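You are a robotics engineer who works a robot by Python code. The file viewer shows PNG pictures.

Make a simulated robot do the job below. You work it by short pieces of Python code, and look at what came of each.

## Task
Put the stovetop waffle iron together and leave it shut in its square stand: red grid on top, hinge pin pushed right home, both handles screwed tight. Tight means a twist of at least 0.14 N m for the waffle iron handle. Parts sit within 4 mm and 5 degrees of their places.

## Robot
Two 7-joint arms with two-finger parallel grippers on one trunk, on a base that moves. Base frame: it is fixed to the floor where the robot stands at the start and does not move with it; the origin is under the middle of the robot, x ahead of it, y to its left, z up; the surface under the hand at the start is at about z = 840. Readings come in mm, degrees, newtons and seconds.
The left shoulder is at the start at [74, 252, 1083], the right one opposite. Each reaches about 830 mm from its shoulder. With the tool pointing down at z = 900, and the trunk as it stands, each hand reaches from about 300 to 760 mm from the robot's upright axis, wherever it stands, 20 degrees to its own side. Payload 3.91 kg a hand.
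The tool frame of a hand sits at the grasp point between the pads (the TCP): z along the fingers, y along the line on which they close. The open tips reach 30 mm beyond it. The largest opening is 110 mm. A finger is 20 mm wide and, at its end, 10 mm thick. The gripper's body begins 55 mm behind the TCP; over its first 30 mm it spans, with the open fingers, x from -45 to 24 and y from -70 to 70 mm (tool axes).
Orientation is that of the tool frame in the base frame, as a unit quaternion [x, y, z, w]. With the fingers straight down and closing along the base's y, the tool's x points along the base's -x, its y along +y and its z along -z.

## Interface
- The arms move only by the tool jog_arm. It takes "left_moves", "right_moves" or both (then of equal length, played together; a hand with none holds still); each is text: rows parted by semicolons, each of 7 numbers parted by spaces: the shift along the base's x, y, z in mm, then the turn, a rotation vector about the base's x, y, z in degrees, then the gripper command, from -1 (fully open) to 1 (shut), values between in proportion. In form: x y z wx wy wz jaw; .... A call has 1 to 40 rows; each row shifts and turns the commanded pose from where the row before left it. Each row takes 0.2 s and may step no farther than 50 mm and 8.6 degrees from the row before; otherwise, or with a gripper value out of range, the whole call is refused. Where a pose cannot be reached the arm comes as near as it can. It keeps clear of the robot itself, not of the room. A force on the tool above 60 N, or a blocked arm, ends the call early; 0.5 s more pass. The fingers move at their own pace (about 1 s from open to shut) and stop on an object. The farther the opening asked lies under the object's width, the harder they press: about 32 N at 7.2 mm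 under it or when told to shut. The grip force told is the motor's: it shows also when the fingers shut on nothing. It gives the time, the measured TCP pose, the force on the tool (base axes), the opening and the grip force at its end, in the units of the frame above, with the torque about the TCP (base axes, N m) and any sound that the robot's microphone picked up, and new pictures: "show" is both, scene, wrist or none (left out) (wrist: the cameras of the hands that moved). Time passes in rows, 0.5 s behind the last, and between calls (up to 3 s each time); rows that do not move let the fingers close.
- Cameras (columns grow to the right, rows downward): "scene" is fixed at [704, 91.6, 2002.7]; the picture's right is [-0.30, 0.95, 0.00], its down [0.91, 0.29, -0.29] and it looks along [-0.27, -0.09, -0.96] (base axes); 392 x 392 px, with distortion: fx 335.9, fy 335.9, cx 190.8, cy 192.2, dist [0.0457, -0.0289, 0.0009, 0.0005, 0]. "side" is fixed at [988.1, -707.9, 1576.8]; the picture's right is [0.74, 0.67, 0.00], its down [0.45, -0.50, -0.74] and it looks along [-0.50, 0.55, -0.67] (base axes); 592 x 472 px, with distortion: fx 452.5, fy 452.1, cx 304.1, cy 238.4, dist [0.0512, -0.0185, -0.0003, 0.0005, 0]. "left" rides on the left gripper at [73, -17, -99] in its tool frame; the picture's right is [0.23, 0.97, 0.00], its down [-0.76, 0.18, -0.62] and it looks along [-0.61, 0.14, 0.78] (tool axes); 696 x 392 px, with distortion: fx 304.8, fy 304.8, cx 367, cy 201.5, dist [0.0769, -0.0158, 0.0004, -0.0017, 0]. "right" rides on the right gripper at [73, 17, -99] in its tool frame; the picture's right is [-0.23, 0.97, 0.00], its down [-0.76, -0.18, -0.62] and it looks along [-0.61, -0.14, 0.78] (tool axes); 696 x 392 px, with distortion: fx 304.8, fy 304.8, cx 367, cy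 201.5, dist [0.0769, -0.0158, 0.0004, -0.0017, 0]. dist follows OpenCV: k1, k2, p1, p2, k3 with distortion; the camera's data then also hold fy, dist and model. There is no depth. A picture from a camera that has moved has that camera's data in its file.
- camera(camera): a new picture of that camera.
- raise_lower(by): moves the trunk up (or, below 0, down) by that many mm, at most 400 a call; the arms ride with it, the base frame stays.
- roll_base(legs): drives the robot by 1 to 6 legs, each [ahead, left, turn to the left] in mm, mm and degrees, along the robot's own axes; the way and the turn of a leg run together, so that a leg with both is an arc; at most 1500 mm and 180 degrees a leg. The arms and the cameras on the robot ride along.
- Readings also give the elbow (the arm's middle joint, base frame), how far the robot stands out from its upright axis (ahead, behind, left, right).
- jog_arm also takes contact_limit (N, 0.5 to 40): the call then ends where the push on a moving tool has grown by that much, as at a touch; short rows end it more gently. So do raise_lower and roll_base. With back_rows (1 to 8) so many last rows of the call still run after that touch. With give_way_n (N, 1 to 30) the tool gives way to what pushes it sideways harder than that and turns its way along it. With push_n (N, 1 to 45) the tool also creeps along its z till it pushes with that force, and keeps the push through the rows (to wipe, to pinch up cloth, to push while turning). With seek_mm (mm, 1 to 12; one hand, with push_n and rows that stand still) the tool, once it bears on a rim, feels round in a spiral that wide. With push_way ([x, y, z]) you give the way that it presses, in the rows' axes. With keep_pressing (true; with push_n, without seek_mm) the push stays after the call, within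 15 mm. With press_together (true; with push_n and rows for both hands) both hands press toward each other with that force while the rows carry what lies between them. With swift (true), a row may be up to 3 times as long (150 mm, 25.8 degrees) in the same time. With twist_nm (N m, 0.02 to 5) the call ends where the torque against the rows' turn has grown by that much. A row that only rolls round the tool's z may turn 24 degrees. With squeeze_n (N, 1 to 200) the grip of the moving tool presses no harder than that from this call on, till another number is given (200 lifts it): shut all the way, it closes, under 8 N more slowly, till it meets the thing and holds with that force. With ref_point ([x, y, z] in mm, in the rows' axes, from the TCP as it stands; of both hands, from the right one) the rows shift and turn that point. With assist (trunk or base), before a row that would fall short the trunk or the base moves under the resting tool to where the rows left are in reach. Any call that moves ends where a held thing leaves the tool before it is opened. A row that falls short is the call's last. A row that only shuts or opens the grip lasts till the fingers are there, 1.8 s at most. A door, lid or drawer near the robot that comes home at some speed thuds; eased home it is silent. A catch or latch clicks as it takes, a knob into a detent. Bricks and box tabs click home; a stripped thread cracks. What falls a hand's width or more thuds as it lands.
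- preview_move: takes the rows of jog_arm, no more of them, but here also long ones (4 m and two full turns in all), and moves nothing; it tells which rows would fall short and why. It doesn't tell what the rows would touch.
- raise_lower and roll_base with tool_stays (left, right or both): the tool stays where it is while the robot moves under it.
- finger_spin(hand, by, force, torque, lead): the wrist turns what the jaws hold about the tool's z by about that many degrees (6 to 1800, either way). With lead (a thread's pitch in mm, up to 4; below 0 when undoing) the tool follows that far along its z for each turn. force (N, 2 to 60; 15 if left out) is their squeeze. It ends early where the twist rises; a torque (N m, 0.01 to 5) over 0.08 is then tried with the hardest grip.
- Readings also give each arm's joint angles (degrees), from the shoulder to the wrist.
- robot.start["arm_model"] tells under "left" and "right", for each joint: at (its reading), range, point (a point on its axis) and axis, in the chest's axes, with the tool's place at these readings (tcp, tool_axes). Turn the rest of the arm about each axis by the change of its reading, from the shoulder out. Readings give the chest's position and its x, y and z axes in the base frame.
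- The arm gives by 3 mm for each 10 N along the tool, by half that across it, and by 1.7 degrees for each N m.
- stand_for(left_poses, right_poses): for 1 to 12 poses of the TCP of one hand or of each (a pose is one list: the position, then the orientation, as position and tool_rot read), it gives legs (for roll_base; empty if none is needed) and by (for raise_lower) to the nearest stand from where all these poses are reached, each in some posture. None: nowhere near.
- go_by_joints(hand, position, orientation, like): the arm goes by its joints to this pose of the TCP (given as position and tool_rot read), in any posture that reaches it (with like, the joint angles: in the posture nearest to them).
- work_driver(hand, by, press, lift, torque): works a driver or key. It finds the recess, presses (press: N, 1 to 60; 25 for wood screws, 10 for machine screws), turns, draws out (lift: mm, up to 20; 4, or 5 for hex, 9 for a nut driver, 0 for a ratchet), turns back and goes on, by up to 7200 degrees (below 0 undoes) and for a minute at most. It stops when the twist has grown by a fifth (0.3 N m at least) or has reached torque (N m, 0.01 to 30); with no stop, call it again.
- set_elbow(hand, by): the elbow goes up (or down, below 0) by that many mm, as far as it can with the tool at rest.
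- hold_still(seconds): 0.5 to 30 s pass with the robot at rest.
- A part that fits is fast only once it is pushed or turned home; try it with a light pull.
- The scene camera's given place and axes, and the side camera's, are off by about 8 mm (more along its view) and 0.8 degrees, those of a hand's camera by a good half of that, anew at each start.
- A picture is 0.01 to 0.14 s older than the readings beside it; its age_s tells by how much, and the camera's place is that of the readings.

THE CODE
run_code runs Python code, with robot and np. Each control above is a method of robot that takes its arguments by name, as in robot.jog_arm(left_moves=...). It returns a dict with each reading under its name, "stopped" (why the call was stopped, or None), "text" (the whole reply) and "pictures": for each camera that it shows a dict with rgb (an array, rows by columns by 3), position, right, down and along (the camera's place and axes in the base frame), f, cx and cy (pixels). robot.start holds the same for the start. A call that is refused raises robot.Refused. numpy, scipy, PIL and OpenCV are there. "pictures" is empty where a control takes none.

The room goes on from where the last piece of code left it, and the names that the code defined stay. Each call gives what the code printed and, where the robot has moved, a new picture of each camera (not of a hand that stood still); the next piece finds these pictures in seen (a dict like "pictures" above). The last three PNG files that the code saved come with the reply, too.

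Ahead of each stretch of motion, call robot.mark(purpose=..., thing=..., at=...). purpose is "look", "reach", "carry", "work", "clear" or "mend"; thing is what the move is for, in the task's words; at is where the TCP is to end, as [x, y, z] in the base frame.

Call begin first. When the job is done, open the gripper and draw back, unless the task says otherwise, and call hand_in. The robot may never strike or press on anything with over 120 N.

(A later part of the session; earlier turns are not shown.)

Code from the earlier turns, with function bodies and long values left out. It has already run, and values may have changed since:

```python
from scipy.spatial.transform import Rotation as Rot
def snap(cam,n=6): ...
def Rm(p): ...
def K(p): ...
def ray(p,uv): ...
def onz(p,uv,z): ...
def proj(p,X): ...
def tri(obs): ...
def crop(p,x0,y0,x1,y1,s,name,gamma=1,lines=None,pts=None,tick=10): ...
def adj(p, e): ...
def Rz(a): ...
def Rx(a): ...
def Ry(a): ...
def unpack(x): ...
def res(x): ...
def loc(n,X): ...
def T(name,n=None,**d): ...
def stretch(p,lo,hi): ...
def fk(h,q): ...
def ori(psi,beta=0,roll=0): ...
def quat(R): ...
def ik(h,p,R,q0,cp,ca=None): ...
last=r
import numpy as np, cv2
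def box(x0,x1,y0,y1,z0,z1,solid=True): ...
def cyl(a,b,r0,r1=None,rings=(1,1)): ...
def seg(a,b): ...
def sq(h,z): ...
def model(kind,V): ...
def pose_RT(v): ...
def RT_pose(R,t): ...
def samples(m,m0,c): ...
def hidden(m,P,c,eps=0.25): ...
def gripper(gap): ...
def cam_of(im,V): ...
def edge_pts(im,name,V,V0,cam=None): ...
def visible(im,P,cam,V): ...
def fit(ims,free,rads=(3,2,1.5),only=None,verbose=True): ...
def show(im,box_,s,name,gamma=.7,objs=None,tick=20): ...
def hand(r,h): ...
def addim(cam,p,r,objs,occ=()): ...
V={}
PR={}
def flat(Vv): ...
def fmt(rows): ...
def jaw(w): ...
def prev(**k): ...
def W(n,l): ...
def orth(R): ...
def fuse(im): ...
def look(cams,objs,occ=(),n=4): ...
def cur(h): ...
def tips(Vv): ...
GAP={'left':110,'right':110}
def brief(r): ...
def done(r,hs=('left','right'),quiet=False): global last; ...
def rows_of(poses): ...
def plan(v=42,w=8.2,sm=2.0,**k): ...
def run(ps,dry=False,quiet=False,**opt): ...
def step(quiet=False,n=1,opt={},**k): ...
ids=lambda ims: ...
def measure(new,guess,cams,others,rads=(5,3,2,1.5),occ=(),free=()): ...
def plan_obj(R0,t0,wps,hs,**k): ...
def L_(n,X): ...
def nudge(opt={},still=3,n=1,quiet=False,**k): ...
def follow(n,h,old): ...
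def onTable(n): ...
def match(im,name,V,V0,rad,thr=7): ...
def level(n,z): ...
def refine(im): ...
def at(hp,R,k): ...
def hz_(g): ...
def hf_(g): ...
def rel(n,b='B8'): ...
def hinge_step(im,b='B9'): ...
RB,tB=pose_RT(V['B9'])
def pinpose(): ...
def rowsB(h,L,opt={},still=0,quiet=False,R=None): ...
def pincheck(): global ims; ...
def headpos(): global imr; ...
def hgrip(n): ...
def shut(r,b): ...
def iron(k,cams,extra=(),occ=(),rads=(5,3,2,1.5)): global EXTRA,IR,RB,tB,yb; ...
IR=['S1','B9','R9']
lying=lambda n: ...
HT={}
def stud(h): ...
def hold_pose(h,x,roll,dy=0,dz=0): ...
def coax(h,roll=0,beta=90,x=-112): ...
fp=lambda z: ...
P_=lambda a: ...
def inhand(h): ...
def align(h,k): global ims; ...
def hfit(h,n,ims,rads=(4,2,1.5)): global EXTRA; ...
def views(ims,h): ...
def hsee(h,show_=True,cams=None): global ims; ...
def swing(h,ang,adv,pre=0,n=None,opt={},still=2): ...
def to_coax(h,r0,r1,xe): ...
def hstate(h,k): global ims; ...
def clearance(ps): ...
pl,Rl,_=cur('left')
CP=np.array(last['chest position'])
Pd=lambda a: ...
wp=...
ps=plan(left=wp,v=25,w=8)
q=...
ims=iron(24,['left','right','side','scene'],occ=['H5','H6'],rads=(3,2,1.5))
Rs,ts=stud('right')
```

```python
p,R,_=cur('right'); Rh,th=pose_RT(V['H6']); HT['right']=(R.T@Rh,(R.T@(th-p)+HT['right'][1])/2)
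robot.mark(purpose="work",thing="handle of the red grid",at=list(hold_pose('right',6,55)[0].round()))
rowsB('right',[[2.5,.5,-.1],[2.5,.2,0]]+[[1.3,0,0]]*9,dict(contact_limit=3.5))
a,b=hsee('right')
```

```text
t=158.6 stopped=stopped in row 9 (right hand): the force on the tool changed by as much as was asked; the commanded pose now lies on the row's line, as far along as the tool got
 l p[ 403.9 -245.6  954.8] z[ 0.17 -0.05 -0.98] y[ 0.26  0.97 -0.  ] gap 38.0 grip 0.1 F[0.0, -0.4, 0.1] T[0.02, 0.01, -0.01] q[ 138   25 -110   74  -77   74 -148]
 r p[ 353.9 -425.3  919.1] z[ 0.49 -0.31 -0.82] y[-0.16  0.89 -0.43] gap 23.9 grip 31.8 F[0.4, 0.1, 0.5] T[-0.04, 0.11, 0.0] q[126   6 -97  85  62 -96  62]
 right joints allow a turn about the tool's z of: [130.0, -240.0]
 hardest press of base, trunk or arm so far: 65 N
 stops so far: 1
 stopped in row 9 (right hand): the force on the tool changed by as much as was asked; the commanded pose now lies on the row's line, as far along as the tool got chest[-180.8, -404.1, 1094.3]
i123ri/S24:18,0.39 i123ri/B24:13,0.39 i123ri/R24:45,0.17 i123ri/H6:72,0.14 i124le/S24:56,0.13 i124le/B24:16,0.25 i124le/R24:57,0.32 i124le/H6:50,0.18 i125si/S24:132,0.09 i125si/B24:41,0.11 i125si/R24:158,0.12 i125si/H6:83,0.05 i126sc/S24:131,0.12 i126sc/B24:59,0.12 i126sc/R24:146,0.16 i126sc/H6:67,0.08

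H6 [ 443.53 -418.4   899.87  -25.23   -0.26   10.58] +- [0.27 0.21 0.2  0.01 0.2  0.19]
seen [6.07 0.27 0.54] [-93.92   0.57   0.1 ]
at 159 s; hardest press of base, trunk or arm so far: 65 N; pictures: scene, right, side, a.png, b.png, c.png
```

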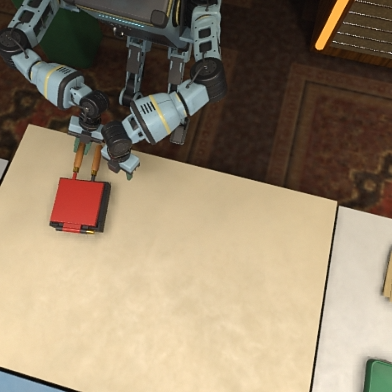

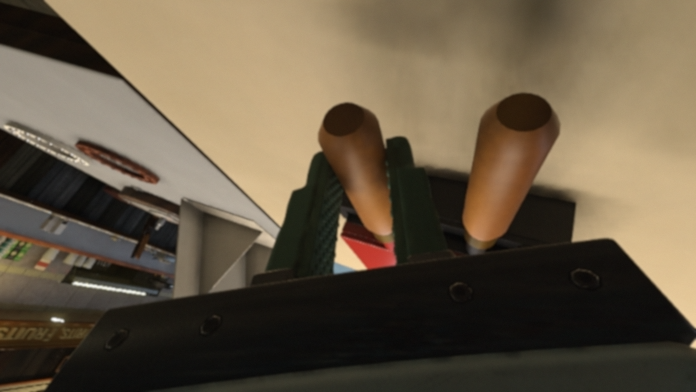

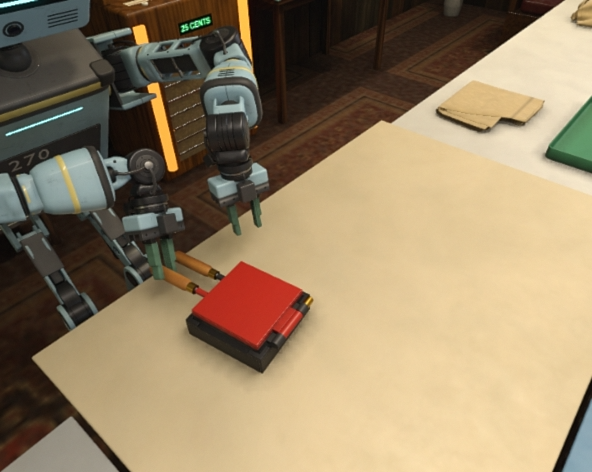

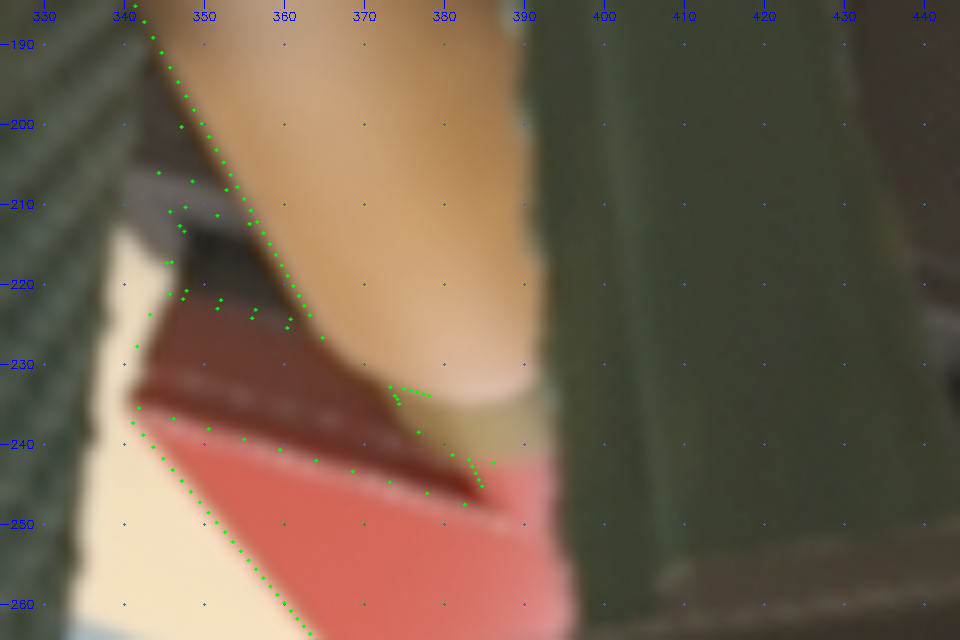

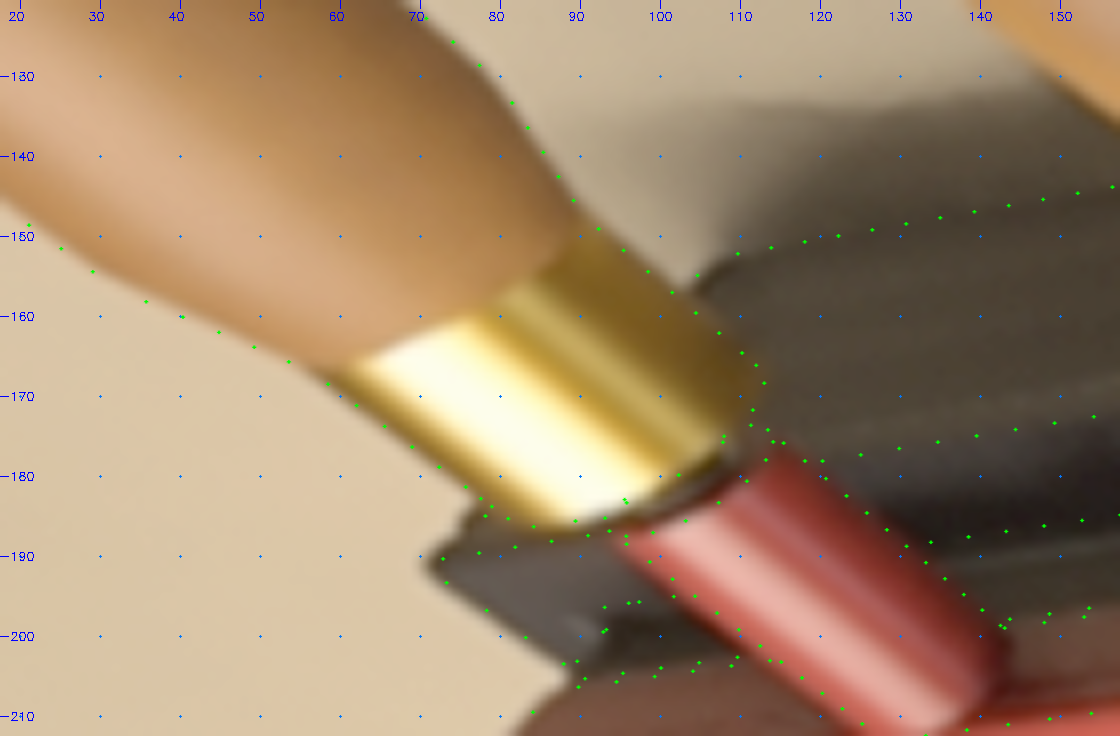

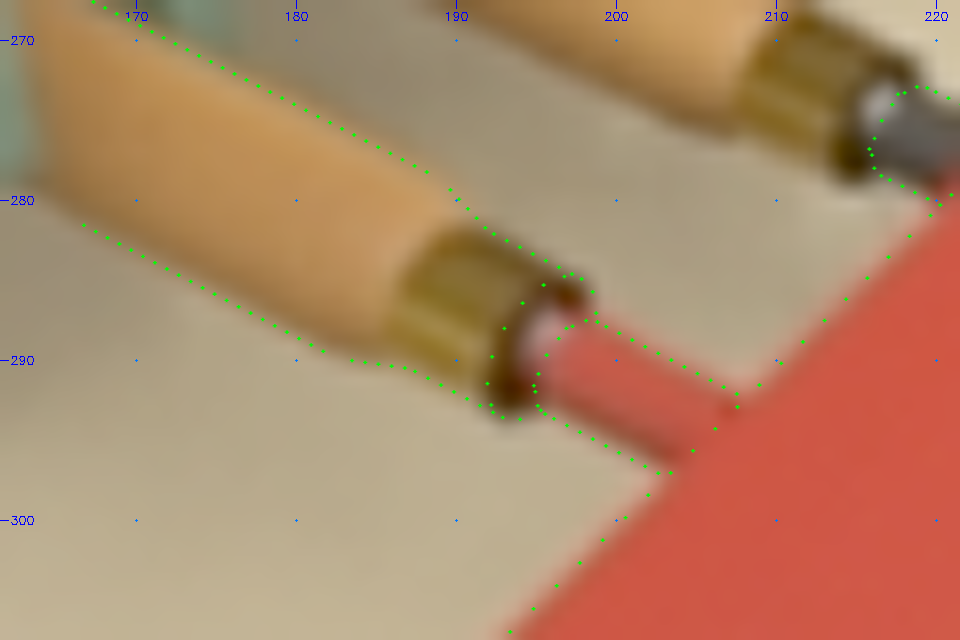

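```python
swing('right',82,0.5,pre=1.7,opt=dict(twist_nm=0.3),still=2)
if not last['stopped']: rowsB('right',[[-1.8,0,0],[-1.8,0,0]],still=3)
V['H6']=inhand('right'); hstate('right',25)
```

```text
t=162.3 stopped=None
 l p[ 403.8 -245.4  954.9] z[ 0.17 -0.05 -0.98] y[ 0.26  0.97 -0.  ] gap 38.0 grip 0.1 F[-0.4, -0.3, 0.3] T[0.02, 0.02, 0.01] q[ 138   25 -110   74  -77   74 -148]
 r p[ 360.8 -452.8  912.2] z[ 0.27  0.82 -0.5 ] y[-0.1   0.54  0.84] gap 23.9 grip 32.3 F[1.0, 2.5, 1.8] T[0.05, -0.08, 0.22] q[ 94  36 -64  94  94 -44  45]
 left_mean force: [0.16, -0.03, 0.07]
 right_mean force: [0.21, 1.27, 1.71]
 right joints allow a turn about the tool's z of: [130.0, -210.0]
 hardest press of base, trunk or arm so far: 65 N
 stops so far: 1 chest[-180.9, -404.0, 1094.3]
t=163.4 stopped=None
 l p[ 404.  -245.6  954.8] z[ 0.17 -0.05 -0.98] y[ 0.26  0.97 -0.  ] gap 38.0 grip 0.1 F[-0.3, 0.1, 0.6] T[0.02, -0.02, 0.02] q[ 138   25 -110   74  -77   74 -148]
 r p[ 357.1 -453.3  913. ] z[ 0.28  0.82 -0.5 ] y[-0.1   0.54  0.83] gap 23.9 grip 32.4 F[2.9, 1.1, 2.5] T[0.09, -0.1, 0.12] q[ 94  36 -64  95  93 -44  46]
 left_mean force: [-0.06, 0.09, 0.23]
 right_mean force: [3.05, 1.58, 2.46]
 right joints allow a turn about the tool's z of: [130.0, -210.0]
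 hardest press of base, trunk or arm so far: 65 N
 stops so far: 1 chest[-180.8, -404.0, 1094.3]
i127le/S25:53,0.11 i127le/B25:20,0.30 i127le/R25:59,0.21 i128si/S25:126,0.06 i128si/B25:47,0.12 i128si/R25:161,0.09 i129sc/S25:129,0.13 i129sc/B25:68,0.20 i129sc/R25:156,0.17

S25 [ 541.21 -368.96  839.33   -0.      0.     11.75] +- [0.19 0.17 0.05 0.02 0.02 0.12]
B25 [ 540.53 -369.73  879.64   -0.     -0.     10.86] +- [0.32 0.28 0.18 0.02 0.02 0.16]
R25 [ 540.58 -370.21  905.69 -180.      0.02   10.85] +- [0.2  0.17 0.17 0.05 0.05 0.12]
[array([-0.09, -0.18,  0.31, -0.02, -0.02, -0.03])]
i127le/S25:53,0.13 i127le/B25:19,0.26 i127le/R25:58,0.23 i127le/H6:48,0.12 i128si/S25:126,0.06 i128si/B25:47,0.12 i128si/R25:158,0.09 i128si/H6:72,0.17 i129sc/S25:129,0.13 i129sc/B25:69,0.21 i129sc/R25:151,0.16 i129sc/H6:88,0.12

H6 [ 443.56 -419.29  899.61   56.86   -0.43   10.95] +- [0.32 0.3  0.29 0.01 0.46 0.5 ]
seen [6.48 0.06 0.18] [-93.52  -0.11  -0.57]
hand [-84.84 -17.05  13.57] [ 42.78  75.47 -49.74]
at 163 s; hardest press of base, trunk or arm so far: 65 N; pictures: scene, right, side, a.png, b.png
```

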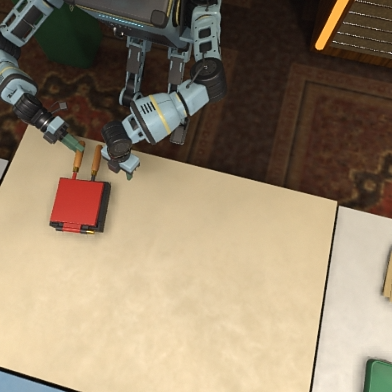

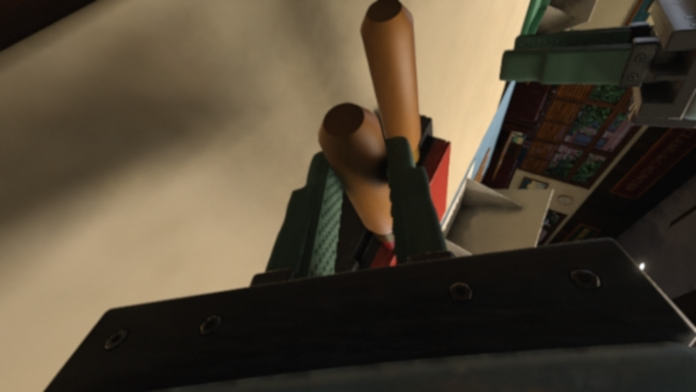

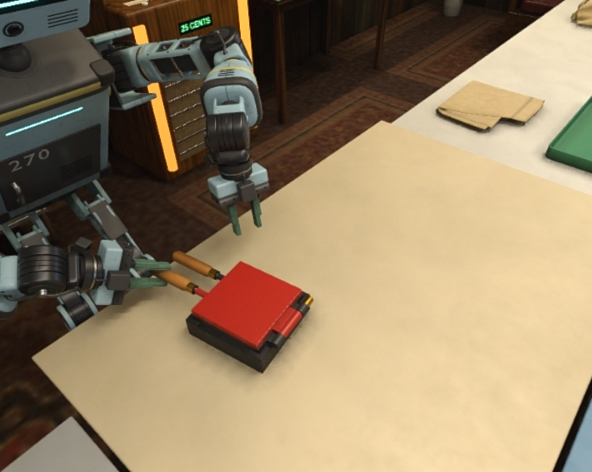

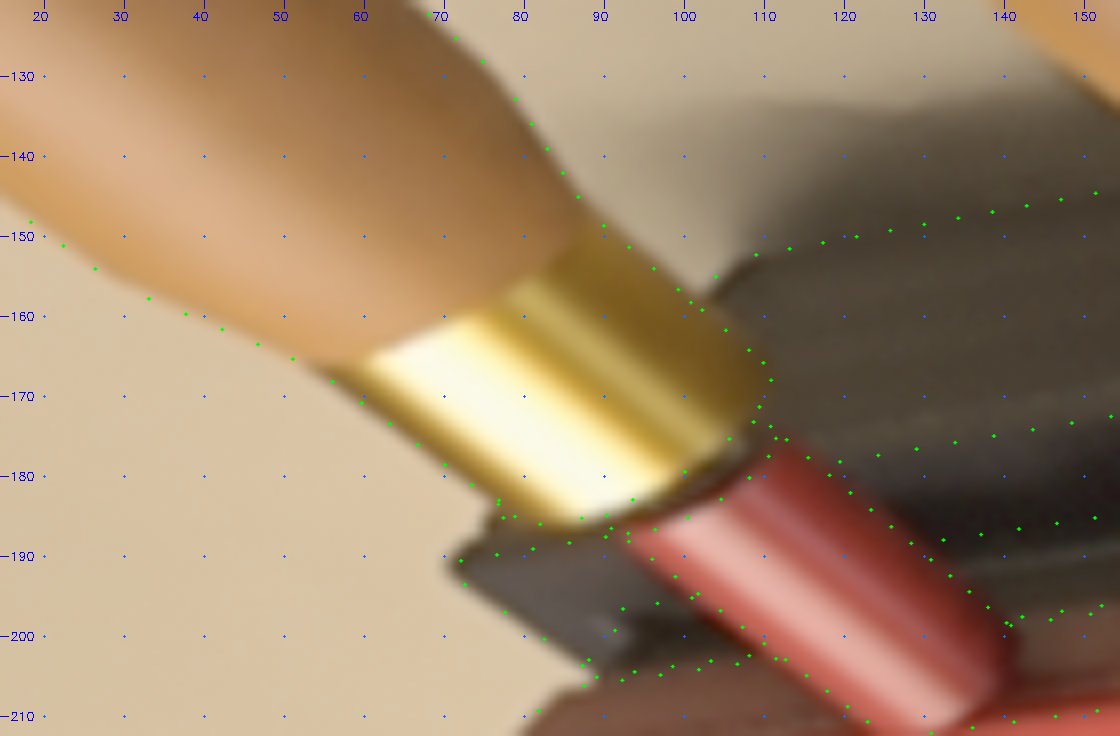

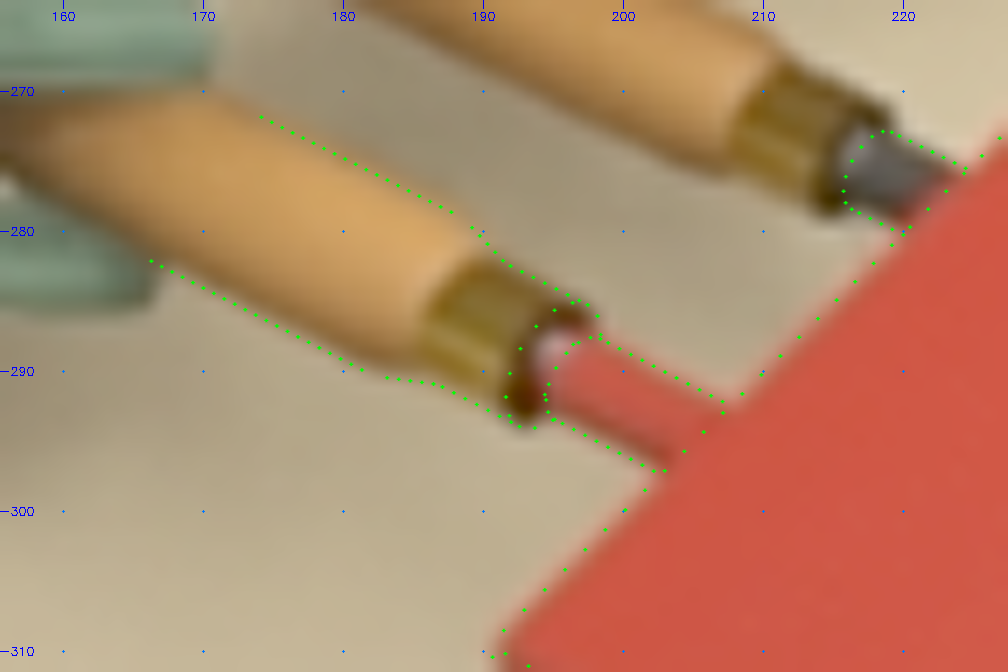

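```python
robot.mark(purpose="reach",thing="handle of the red grid",at=list(coax('right',x=-113)[0].round()))
done(robot.jog_arm(right_moves=fmt([np.r_[RB@[1.4,.4,1],0,0,0,1],[0,0,0,0,0,0,jaw(37)]])),['right'],True); GAP['right']=37
ps=plan(right=to_coax('right',57,-20,-113),w=7.5); print(clearance(ps['right'])); run(ps,dry=True); run(ps); HT['right']=None
def centre(n):
    global ims
    ims=look(['right','left','side','scene'],IR+['H5','H6'],n=4); ims[0]['objs']=['H5','H6']
    hfit('left','H5',ims[1:],rads=(4,2,1.5)); hfit('right','H6',ims[1:],rads=(4,2,1.5))
    PR[ims[0]['id']]=(np.zeros(6),np.array([.7,.7,.7,.1,.1,.1])); fit(ims[:1],ids(ims[:1]),rads=(4,2,1.5)); refine(ims[0])
    p,R,_=cur('right'); e=RB.T@(p+R@[0,0,18]-W(n,[-100,0,0])); print('grip point - handle',e,'axis',RB.T@R[:,2]*100)
    show(ims[0],(150,30,600,300),3,'a.png',.6); show(ims[1],(0,60,280,230),5,'b.png',.6); return e
e=centre('H6')
```

```text
[28. 28. 27. 28. 28. 29. 31. 33. 36. 39. 42. 45. 44. 39. 29. 28. 27.]
16 rows: every row is in reach
t=167.6 stopped=None
 l p[ 403.9 -245.7  955.3] z[ 0.17 -0.05 -0.98] y[ 0.26  0.97 -0.  ] gap 38.0 grip 0.0 F[0.1, 0.6, 1.4] T[-0.04, -0.01, -0.03] q[ 138   25 -110   74  -77   74 -148]
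 r p[ 327.2 -441.4  900.4] z[ 0.98  0.2  -0.  ] y[-0.18  0.92 -0.34] gap 36.6 grip 0.1 F[0.9, -0.4, -0.3] T[-0.02, -0.03, 0.01] q[  99   27 -100  115  -28  -81   79]
 right joints allow a turn about the tool's z of: [170.0, -300.0]
 hardest press of base, trunk or arm so far: 65 N
 stops so far: 1 chest[-180.9, -404.2, 1094.5]
i131le/S25:55,0.12 i131le/B25:12,0.23 i131le/R25:60,0.23 i131le/H5:76,0.13 i131le/H6:48,0.15 i132si/S25:126,0.05 i132si/B25:43,0.08 i132si/R25:159,0.09 i132si/H5:121,0.07 i132si/H6:110,0.17 i133sc/S25:129,0.13 i133sc/B25:63,0.19 i133sc/R25:151,0.17 i133sc/H5:74,0.15 i133sc/H6:123,0.13

H5 [ 433.71 -359.4   885.48   40.03   -0.04   10.81] +- [0.42 0.24 0.3  0.01 0.3  0.24]
seen [ 8.04  0.28 -0.46] [-91.96   0.36  -0.53]
i131le/S25:54,0.13 i131le/B25:12,0.21 i131le/R25:61,0.23 i131le/H5:76,0.11 i131le/H6:48,0.13 i132si/S25:126,0.05 i132si/B25:43,0.08 i132si/R25:158,0.09 i132si/H5:121,0.07 i132si/H6:110,0.11 i133sc/S25:129,0.13 i133sc/B25:63,0.19 i133sc/R25:151,0.17 i133sc/H5:74,0.15 i133sc/H6:123,0.12

H6 [ 443.4  -419.31  899.54   56.86   -0.14   10.92] +- [0.31 0.25 0.26 0.01 0.3  0.27]
seen [6.32 0.08 0.11] [-93.68  -0.03  -0.14]
i130ri/H5:103,0.42 i130ri/H6:98,0.33

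grip point - handle [-1.01  0.36 -0.61] axis [100.     0.65  -0.51]
at 168 s; hardest press of base, trunk or arm so far: 65 N; pictures: scene, right, side, a.png, b.png
```

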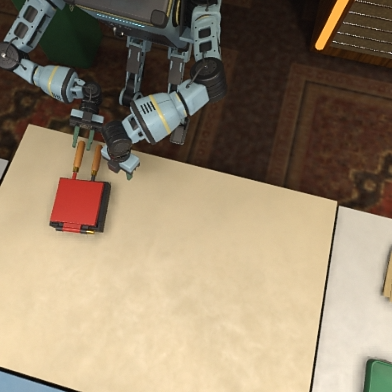

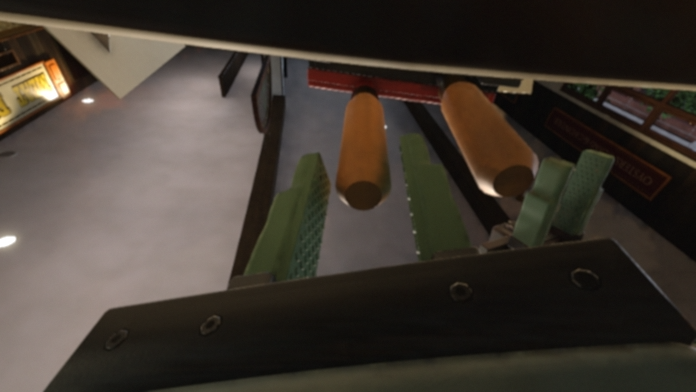

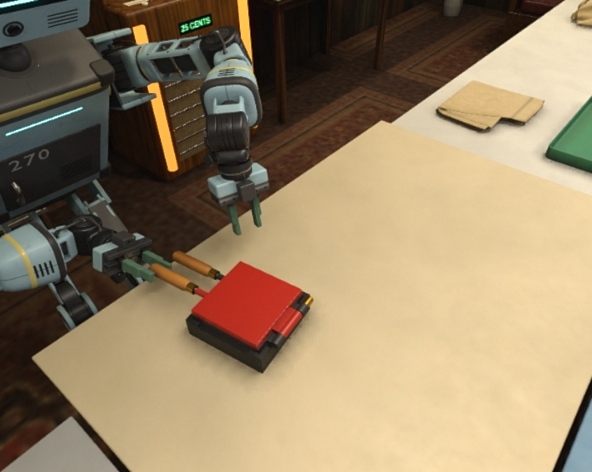

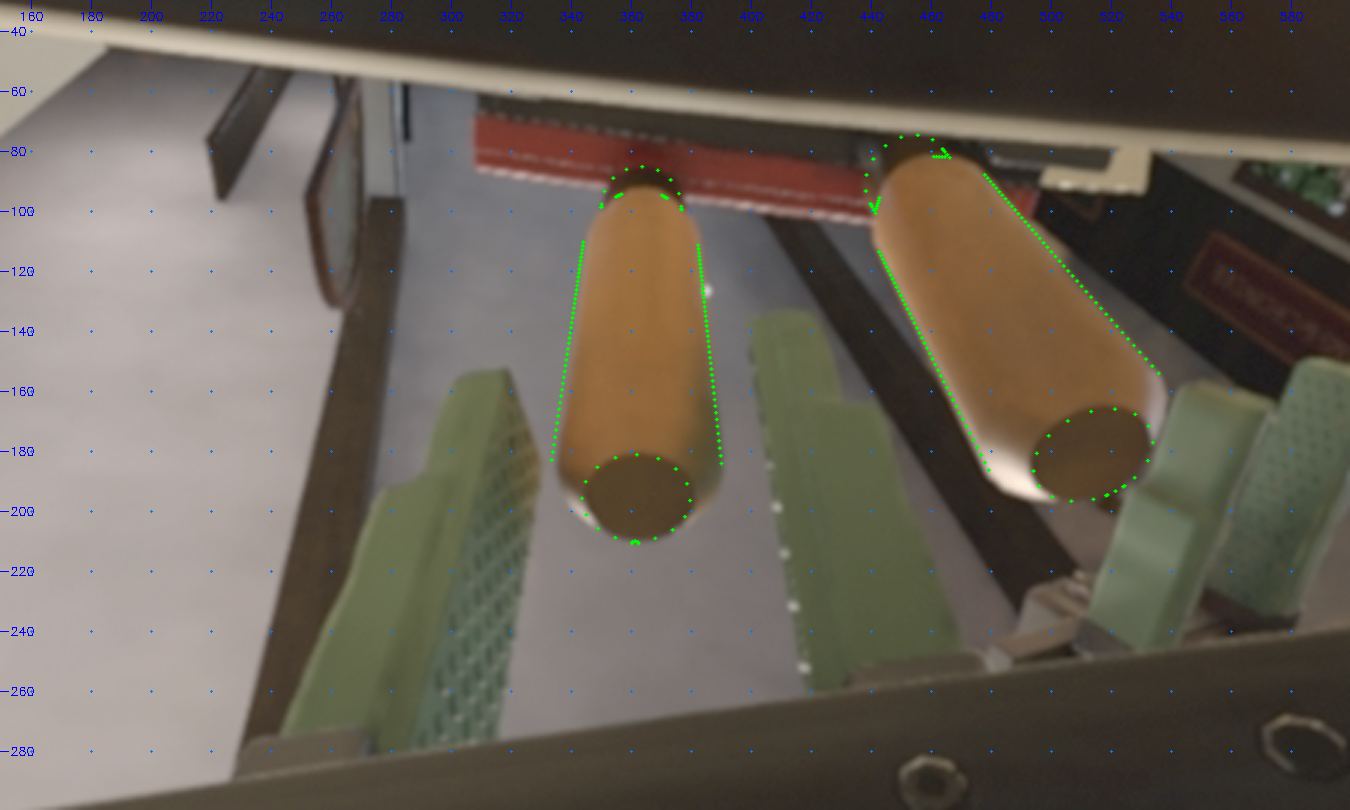

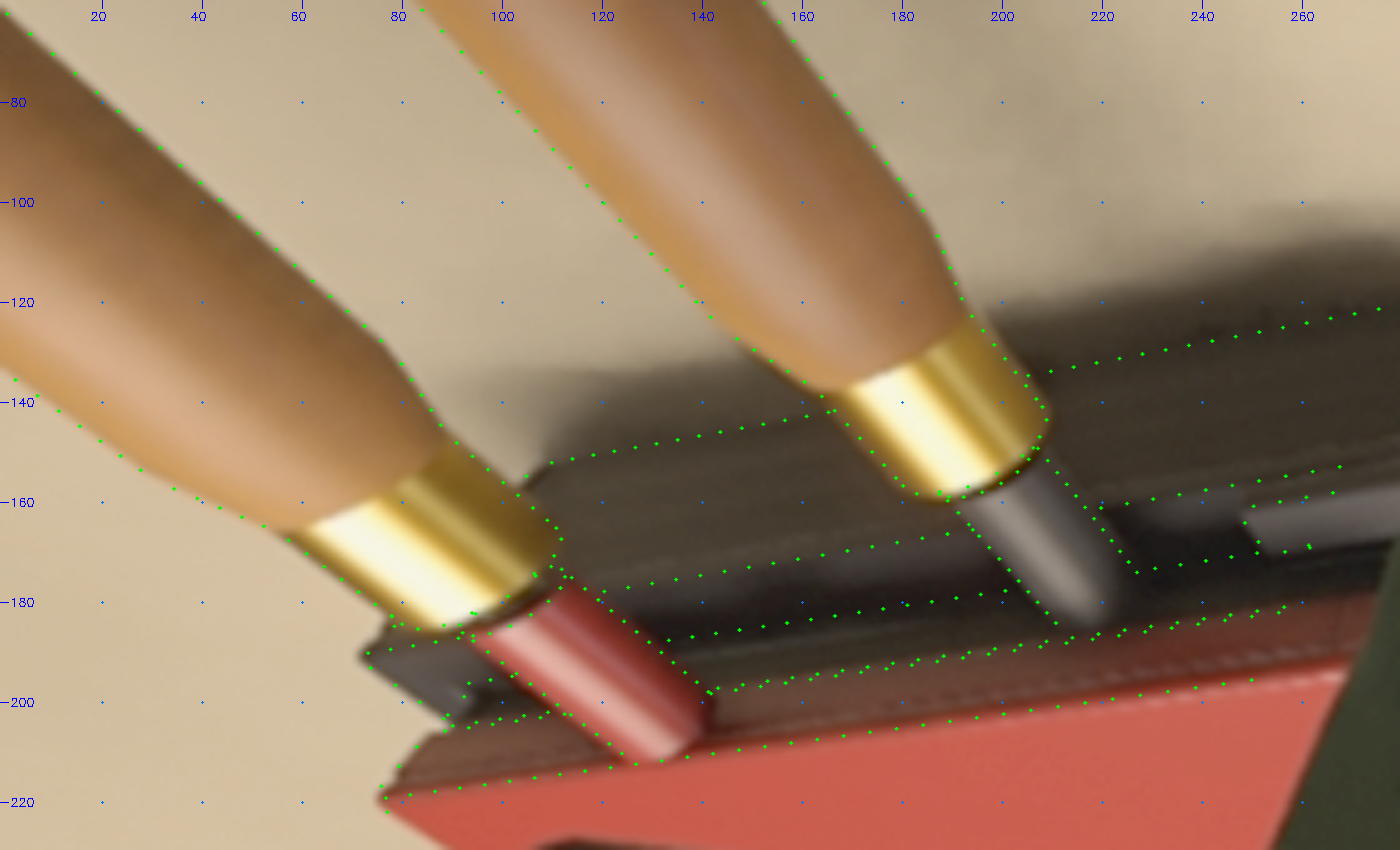

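```python
import inspect
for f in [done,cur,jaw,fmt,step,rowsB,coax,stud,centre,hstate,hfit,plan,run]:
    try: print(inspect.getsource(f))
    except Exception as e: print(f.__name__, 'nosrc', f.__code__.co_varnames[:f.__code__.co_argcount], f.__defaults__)
print(last['text'])
print(cur('right'))
```

```text
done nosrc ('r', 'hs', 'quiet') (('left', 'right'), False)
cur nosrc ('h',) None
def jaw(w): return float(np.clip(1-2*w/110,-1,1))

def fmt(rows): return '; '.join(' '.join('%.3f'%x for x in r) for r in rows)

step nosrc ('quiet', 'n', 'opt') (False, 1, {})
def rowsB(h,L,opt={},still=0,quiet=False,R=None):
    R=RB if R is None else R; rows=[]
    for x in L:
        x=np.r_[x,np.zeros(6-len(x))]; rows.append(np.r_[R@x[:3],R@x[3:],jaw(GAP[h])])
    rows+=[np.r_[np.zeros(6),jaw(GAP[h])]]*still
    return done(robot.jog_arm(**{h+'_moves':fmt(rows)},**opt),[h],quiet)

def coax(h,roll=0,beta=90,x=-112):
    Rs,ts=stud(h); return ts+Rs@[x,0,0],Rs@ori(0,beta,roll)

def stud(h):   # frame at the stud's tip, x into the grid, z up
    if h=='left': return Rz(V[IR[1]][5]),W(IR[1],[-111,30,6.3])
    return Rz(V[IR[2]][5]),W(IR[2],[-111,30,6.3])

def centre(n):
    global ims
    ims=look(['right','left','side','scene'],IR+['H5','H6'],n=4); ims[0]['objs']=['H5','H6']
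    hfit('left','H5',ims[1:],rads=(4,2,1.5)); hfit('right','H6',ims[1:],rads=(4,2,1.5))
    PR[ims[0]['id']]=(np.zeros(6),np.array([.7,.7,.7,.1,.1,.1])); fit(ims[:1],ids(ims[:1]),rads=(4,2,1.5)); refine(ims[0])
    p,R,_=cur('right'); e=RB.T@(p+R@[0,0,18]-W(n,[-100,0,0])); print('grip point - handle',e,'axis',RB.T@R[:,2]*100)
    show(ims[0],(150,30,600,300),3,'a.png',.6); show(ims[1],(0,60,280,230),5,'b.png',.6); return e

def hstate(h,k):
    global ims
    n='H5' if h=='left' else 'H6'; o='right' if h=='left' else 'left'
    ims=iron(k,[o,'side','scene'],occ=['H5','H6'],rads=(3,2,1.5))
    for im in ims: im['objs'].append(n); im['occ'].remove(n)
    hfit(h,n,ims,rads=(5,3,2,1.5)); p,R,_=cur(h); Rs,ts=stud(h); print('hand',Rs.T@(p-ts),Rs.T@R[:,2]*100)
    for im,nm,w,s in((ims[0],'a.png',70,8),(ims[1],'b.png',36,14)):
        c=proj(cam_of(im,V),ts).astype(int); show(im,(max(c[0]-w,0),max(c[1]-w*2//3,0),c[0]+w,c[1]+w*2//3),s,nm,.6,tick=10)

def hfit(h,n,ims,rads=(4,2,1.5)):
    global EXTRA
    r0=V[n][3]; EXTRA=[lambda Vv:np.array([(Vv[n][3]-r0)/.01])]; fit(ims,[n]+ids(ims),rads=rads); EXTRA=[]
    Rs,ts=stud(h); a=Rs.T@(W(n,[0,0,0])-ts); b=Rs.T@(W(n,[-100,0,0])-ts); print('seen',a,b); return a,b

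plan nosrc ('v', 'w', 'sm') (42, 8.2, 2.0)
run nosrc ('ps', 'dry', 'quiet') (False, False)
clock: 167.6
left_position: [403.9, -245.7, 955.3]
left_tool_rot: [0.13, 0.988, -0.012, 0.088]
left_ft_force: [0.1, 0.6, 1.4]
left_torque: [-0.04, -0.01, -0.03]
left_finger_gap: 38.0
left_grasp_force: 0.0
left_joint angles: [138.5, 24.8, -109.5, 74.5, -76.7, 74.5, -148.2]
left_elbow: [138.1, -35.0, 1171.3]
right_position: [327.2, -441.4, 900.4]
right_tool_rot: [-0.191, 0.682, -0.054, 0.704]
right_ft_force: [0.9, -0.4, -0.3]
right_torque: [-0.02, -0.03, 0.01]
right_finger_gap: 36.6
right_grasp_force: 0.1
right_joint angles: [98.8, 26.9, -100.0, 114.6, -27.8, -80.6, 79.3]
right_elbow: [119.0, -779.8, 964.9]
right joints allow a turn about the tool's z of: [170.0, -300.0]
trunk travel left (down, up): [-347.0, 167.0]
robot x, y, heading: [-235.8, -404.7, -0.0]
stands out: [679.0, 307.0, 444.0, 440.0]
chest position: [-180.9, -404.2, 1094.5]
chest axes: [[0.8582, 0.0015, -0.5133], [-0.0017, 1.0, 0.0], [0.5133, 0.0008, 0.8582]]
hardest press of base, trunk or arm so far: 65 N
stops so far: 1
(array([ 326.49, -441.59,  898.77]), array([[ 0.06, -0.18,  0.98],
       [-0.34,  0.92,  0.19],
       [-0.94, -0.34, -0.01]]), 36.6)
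at 168 s; hardest press of base, trunk or arm so far: 65 N; pictures: none, as the robot has not moved
```

```python
e=centre('H6')
show(ims[2],(200,150,420,330),5,'c.png',.7)
```

```text
i135le/S25:54,0.12 i135le/B25:12,0.20 i135le/R25:60,0.21 i135le/H5:75,0.12 i135le/H6:48,0.13 i136si/S25:127,0.06 i136si/B25:44,0.08 i136si/R25:158,0.08 i136si/H5:121,0.07 i136si/H6:110,0.11 i137sc/S25:130,0.13 i137sc/B25:62,0.19 i137sc/R25:151,0.17 i137sc/H5:74,0.14 i137sc/H6:123,0.12

H5 [ 433.71 -359.42  885.51   40.03   -0.01   10.84] +- [0.41 0.24 0.3  0.01 0.29 0.24]
seen [ 8.04  0.26 -0.42] [-91.96   0.3   -0.44]
i135le/S25:54,0.12 i135le/B25:12,0.18 i135le/R25:60,0.21 i135le/H5:76,0.11 i135le/H6:48,0.16 i136si/S25:127,0.06 i136si/B25:44,0.08 i136si/R25:158,0.08 i136si/H5:121,0.07 i136si/H6:110,0.11 i137sc/S25:130,0.13 i137sc/B25:62,0.19 i137sc/R25:151,0.17 i137sc/H5:74,0.13 i137sc/H6:122,0.12

H6 [ 443.4  -419.34  899.59   56.86   -0.14   10.9 ] +- [0.3  0.25 0.26 0.01 0.3  0.27]
seen [6.31 0.04 0.15] [-93.69  -0.03  -0.09]
i134ri/H5:105,0.41 i134ri/H6:101,0.33

grip point - handle [-0.93  0.34 -0.59] axis [100.     0.64  -0.51]
at 168 s; hardest press of base, trunk or arm so far: 65 N; pictures: a.png, b.png, c.png
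```

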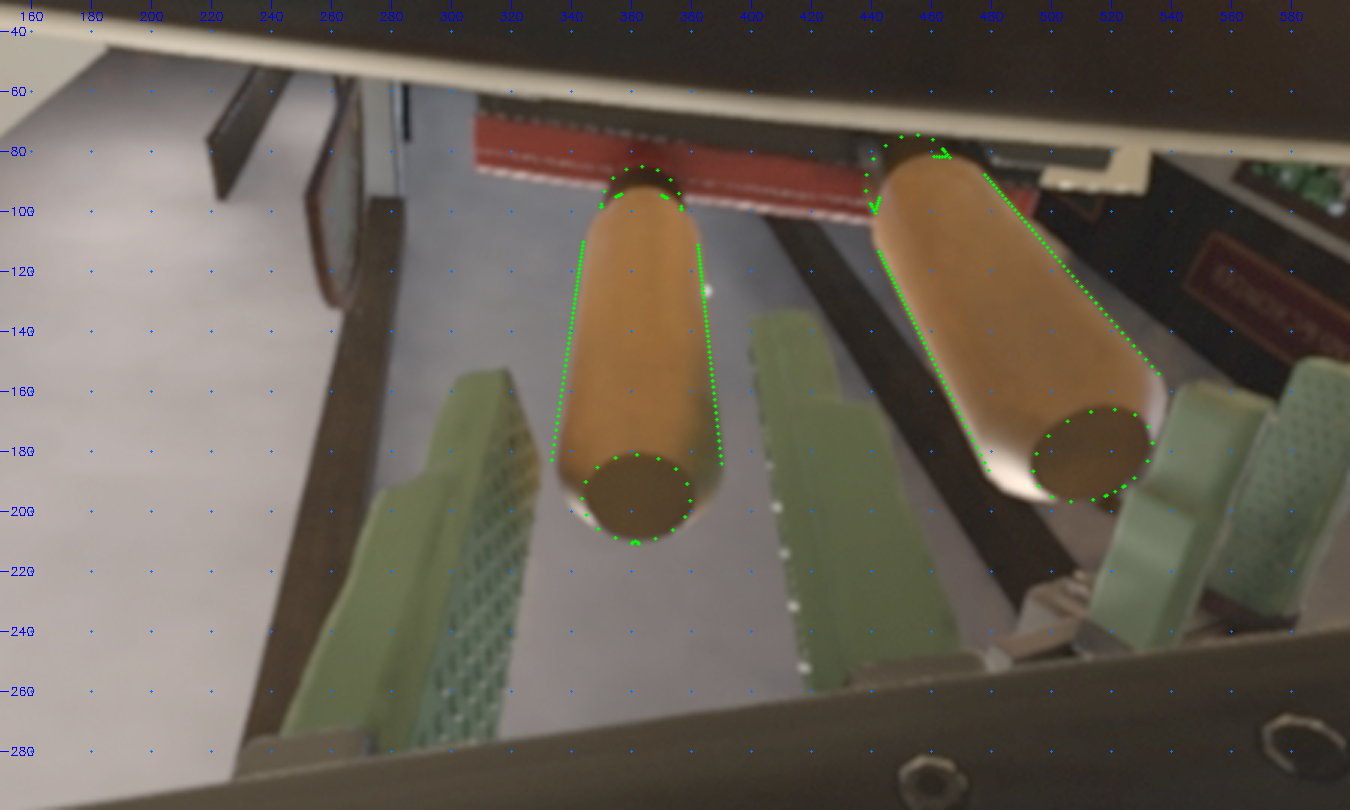

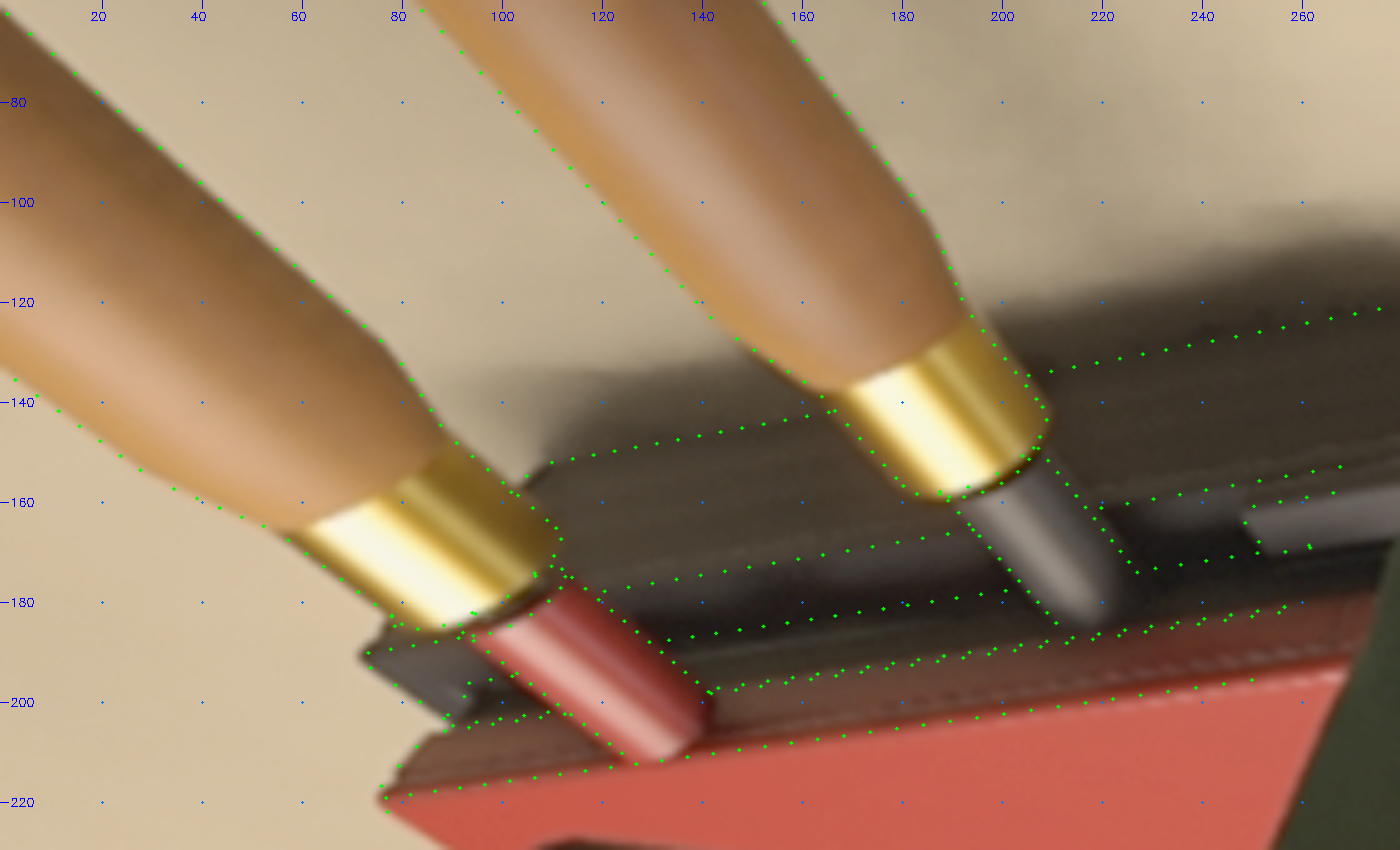

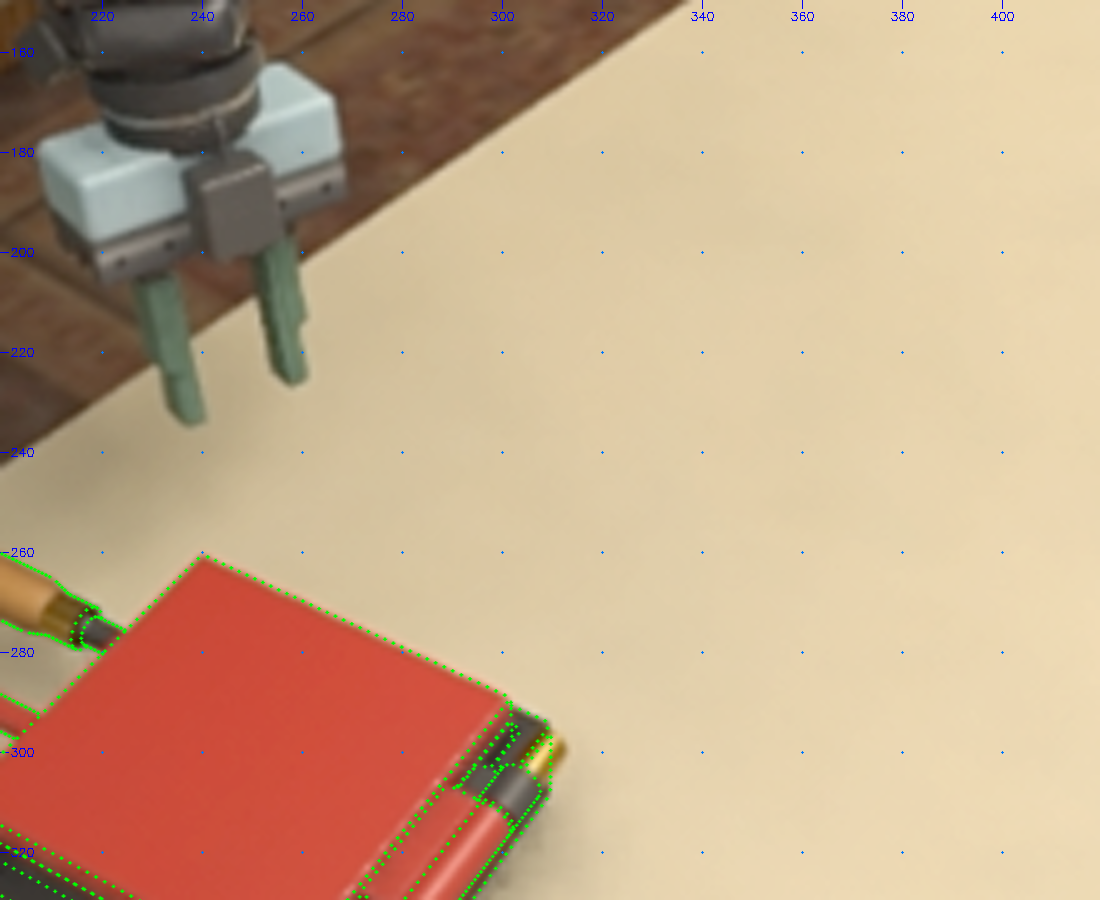

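```python
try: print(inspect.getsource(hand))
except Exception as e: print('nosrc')
import dis
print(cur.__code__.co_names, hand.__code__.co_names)
am=robot.start['arm_model']['right']
print(am.keys() if isinstance(am,dict) else type(am))
try: print([j['range'] for j in am['joints']])
except Exception as e: print(am)
ax=RB[:,0]
def rollrows(deg,g,adv=0,mx=23.5,ramp=True):
    n=int(np.ceil(abs(deg)/mx+(1 if ramp else 0))); w=np.ones(n)
    if ramp and n>2: w[0]=w[-1]=.5
    w/=w.sum()
    return [np.r_[ax*adv*k,ax*deg*k,g] for k in w]
for a,b in((70,-300),(80,-320)):
    r=robot.preview_move(right_moves=fmt(rollrows(a,jaw(37))+rollrows(b,jaw(37)))); print(a,b,r['text'][:600])
```

```text
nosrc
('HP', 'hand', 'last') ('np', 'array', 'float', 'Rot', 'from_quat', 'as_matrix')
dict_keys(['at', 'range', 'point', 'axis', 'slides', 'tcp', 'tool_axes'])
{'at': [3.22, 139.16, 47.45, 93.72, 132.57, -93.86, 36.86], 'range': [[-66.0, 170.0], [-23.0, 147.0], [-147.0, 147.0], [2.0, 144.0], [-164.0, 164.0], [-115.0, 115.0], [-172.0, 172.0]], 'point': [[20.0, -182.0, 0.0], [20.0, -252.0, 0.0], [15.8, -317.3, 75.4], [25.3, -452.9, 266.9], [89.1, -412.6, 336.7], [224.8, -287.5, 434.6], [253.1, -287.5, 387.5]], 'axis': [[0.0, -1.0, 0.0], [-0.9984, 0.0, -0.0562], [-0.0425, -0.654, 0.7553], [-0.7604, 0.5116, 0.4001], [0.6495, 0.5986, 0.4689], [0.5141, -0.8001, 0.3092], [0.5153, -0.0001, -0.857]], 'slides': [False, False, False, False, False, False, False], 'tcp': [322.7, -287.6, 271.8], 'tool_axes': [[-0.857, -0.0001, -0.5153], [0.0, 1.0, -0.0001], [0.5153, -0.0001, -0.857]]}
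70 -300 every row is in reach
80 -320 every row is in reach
at 168 s; hardest press of base, trunk or arm so far: 65 N; pictures: scene, side
```

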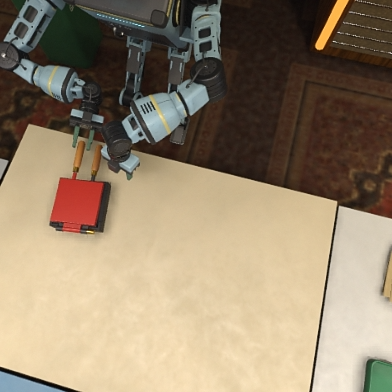

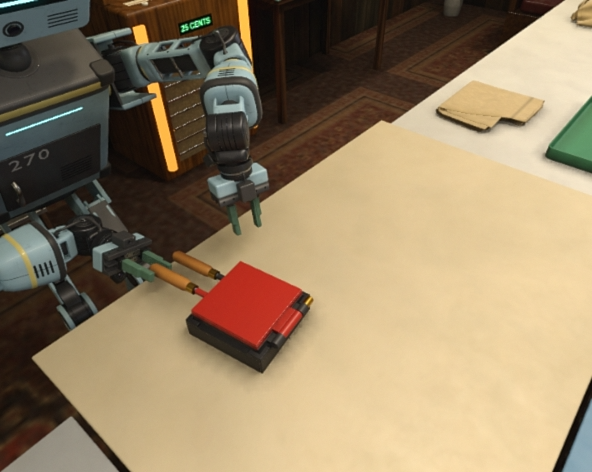

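```python
def rep(r):
    F=RB.T@np.array(r['right_ft_force']); T=RB.T@np.array(r['right_torque'])
    p=np.array(r['right_position']); R=Rot.from_quat(r['right_tool_rot']).as_matrix(); M=ori(0,90,0).T@RB.T@R
    print('t',r['clock'],'stop',r['stopped'],'| pos',np.round(RB.T@(p-P0),2),'ax',np.round((RB.T@R[:,2])[1:]*57.3,2),'roll %.1f'%np.degrees(np.arctan2(M[1,0],M[0,0])),'F',np.round(F,1),'T',np.round(T,3),'gap',r['right_finger_gap'],r['right_grasp_force'],'q',np.round(r['right_joint angles']))
def jr(rows,**o):
    global last
    r=robot.jog_arm(right_moves=fmt(rows),**o); done(r,['right'],True); rep(r); return r
P0=np.array(last['right_position']); rep(last)
Z=lambda g:np.r_[np.zeros(6),g]
robot.mark(purpose='work',thing='screw the red grid\'s handle tight',at=list(np.round(P0+ax*5,1)))
r=jr([np.r_[RB@[0.3,-.2,.4],0,0,0,jaw(33)],Z(1)],squeeze_n=12)
try:
    r=jr(rollrows(60,1,adv=.33),twist_nm=.15)
except robot.Refused as e: print('refused',e)
```

```text
t 167.6 stop None | pos [0. 0. 0.] ax [ 0.4  -0.18] roll -20.0 F [ 0.8 -0.6 -0.3] T [-0.03 -0.03  0.01] gap 36.6 0.1 q [  99.   27. -100.  115.  -28.  -81.   79.]
t 169.1 stop None | pos [ 0.04 -0.31 -0.4 ] ax [ 0.24 -0.15] roll -20.0 F [ 0.2  0.1 -0.3] T [-0.01 -0.03  0.  ] gap 24.0 9.5 q [  99.   27. -100.  115.  -28.  -80.   79.]
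t 170.4 stop None | pos [ 0.49 -0.09 -0.6 ] ax [0.33 0.11] roll 40.1 F [-0.6  0.6  0.3] T [-0.04  0.02  0.04] gap 24.0 9.3 q [ 83.  27. -82. 114. -34. -73. 126.]
at 170 s; hardest press of base, trunk or arm so far: 65 N; pictures: scene, right, side
```

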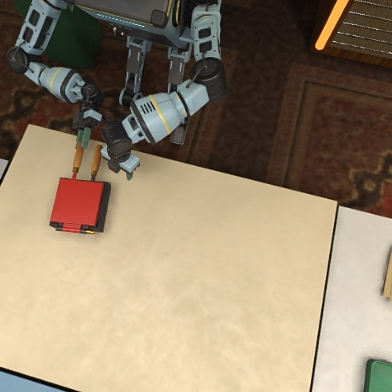

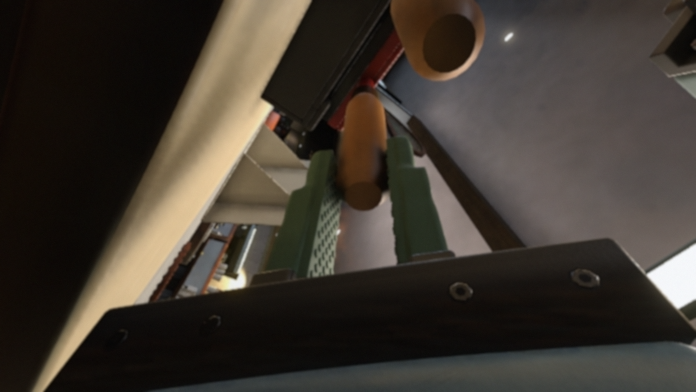

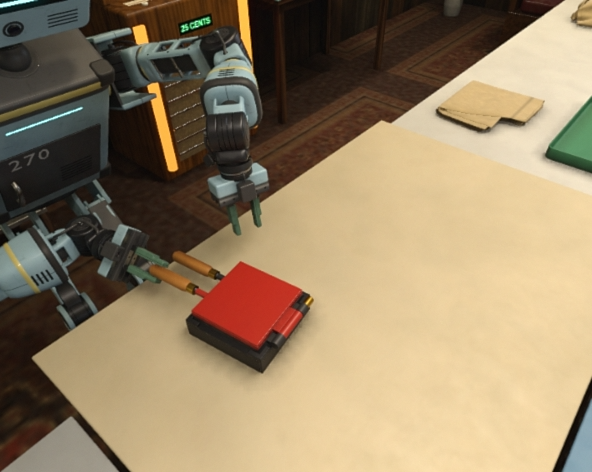

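```python
G=jaw(33); GAP['right']=33
r=jr([Z(G)]+rollrows(-255,G),contact_limit=12)
print(r['text'][:300] if r['stopped'] else '', r['right_elbow'])
q=r['right_joint angles']
if not r['stopped'] and np.linalg.norm((RB.T@(np.array(r['right_position'])-P0))[1:])<1.5 and q[1]>0:
    r=jr([Z(1)]+rollrows(255,1,adv=1.4),twist_nm=.15); print(r['right_elbow'])
print([l for l in r['text'].split('\n') if ':' not in l or 'hardest' in l])
```

```text
t 173.7 stop None | pos [-1.2   0.13 -1.8 ] ax [-0.35  0.16] roll 144.9 F [ 0.8 -0.2 -0.4] T [-0.03  0.01 -0.03] gap 32.9 0.0 q [ 127.   13. -133.  114.  -11.  -92.  -85.]
 [167.1, -708.1, 1098.9]
['hardest press of base, trunk or arm so far: 65 N']
at 174 s; hardest press of base, trunk or arm so far: 65 N; pictures: scene, right, side
```

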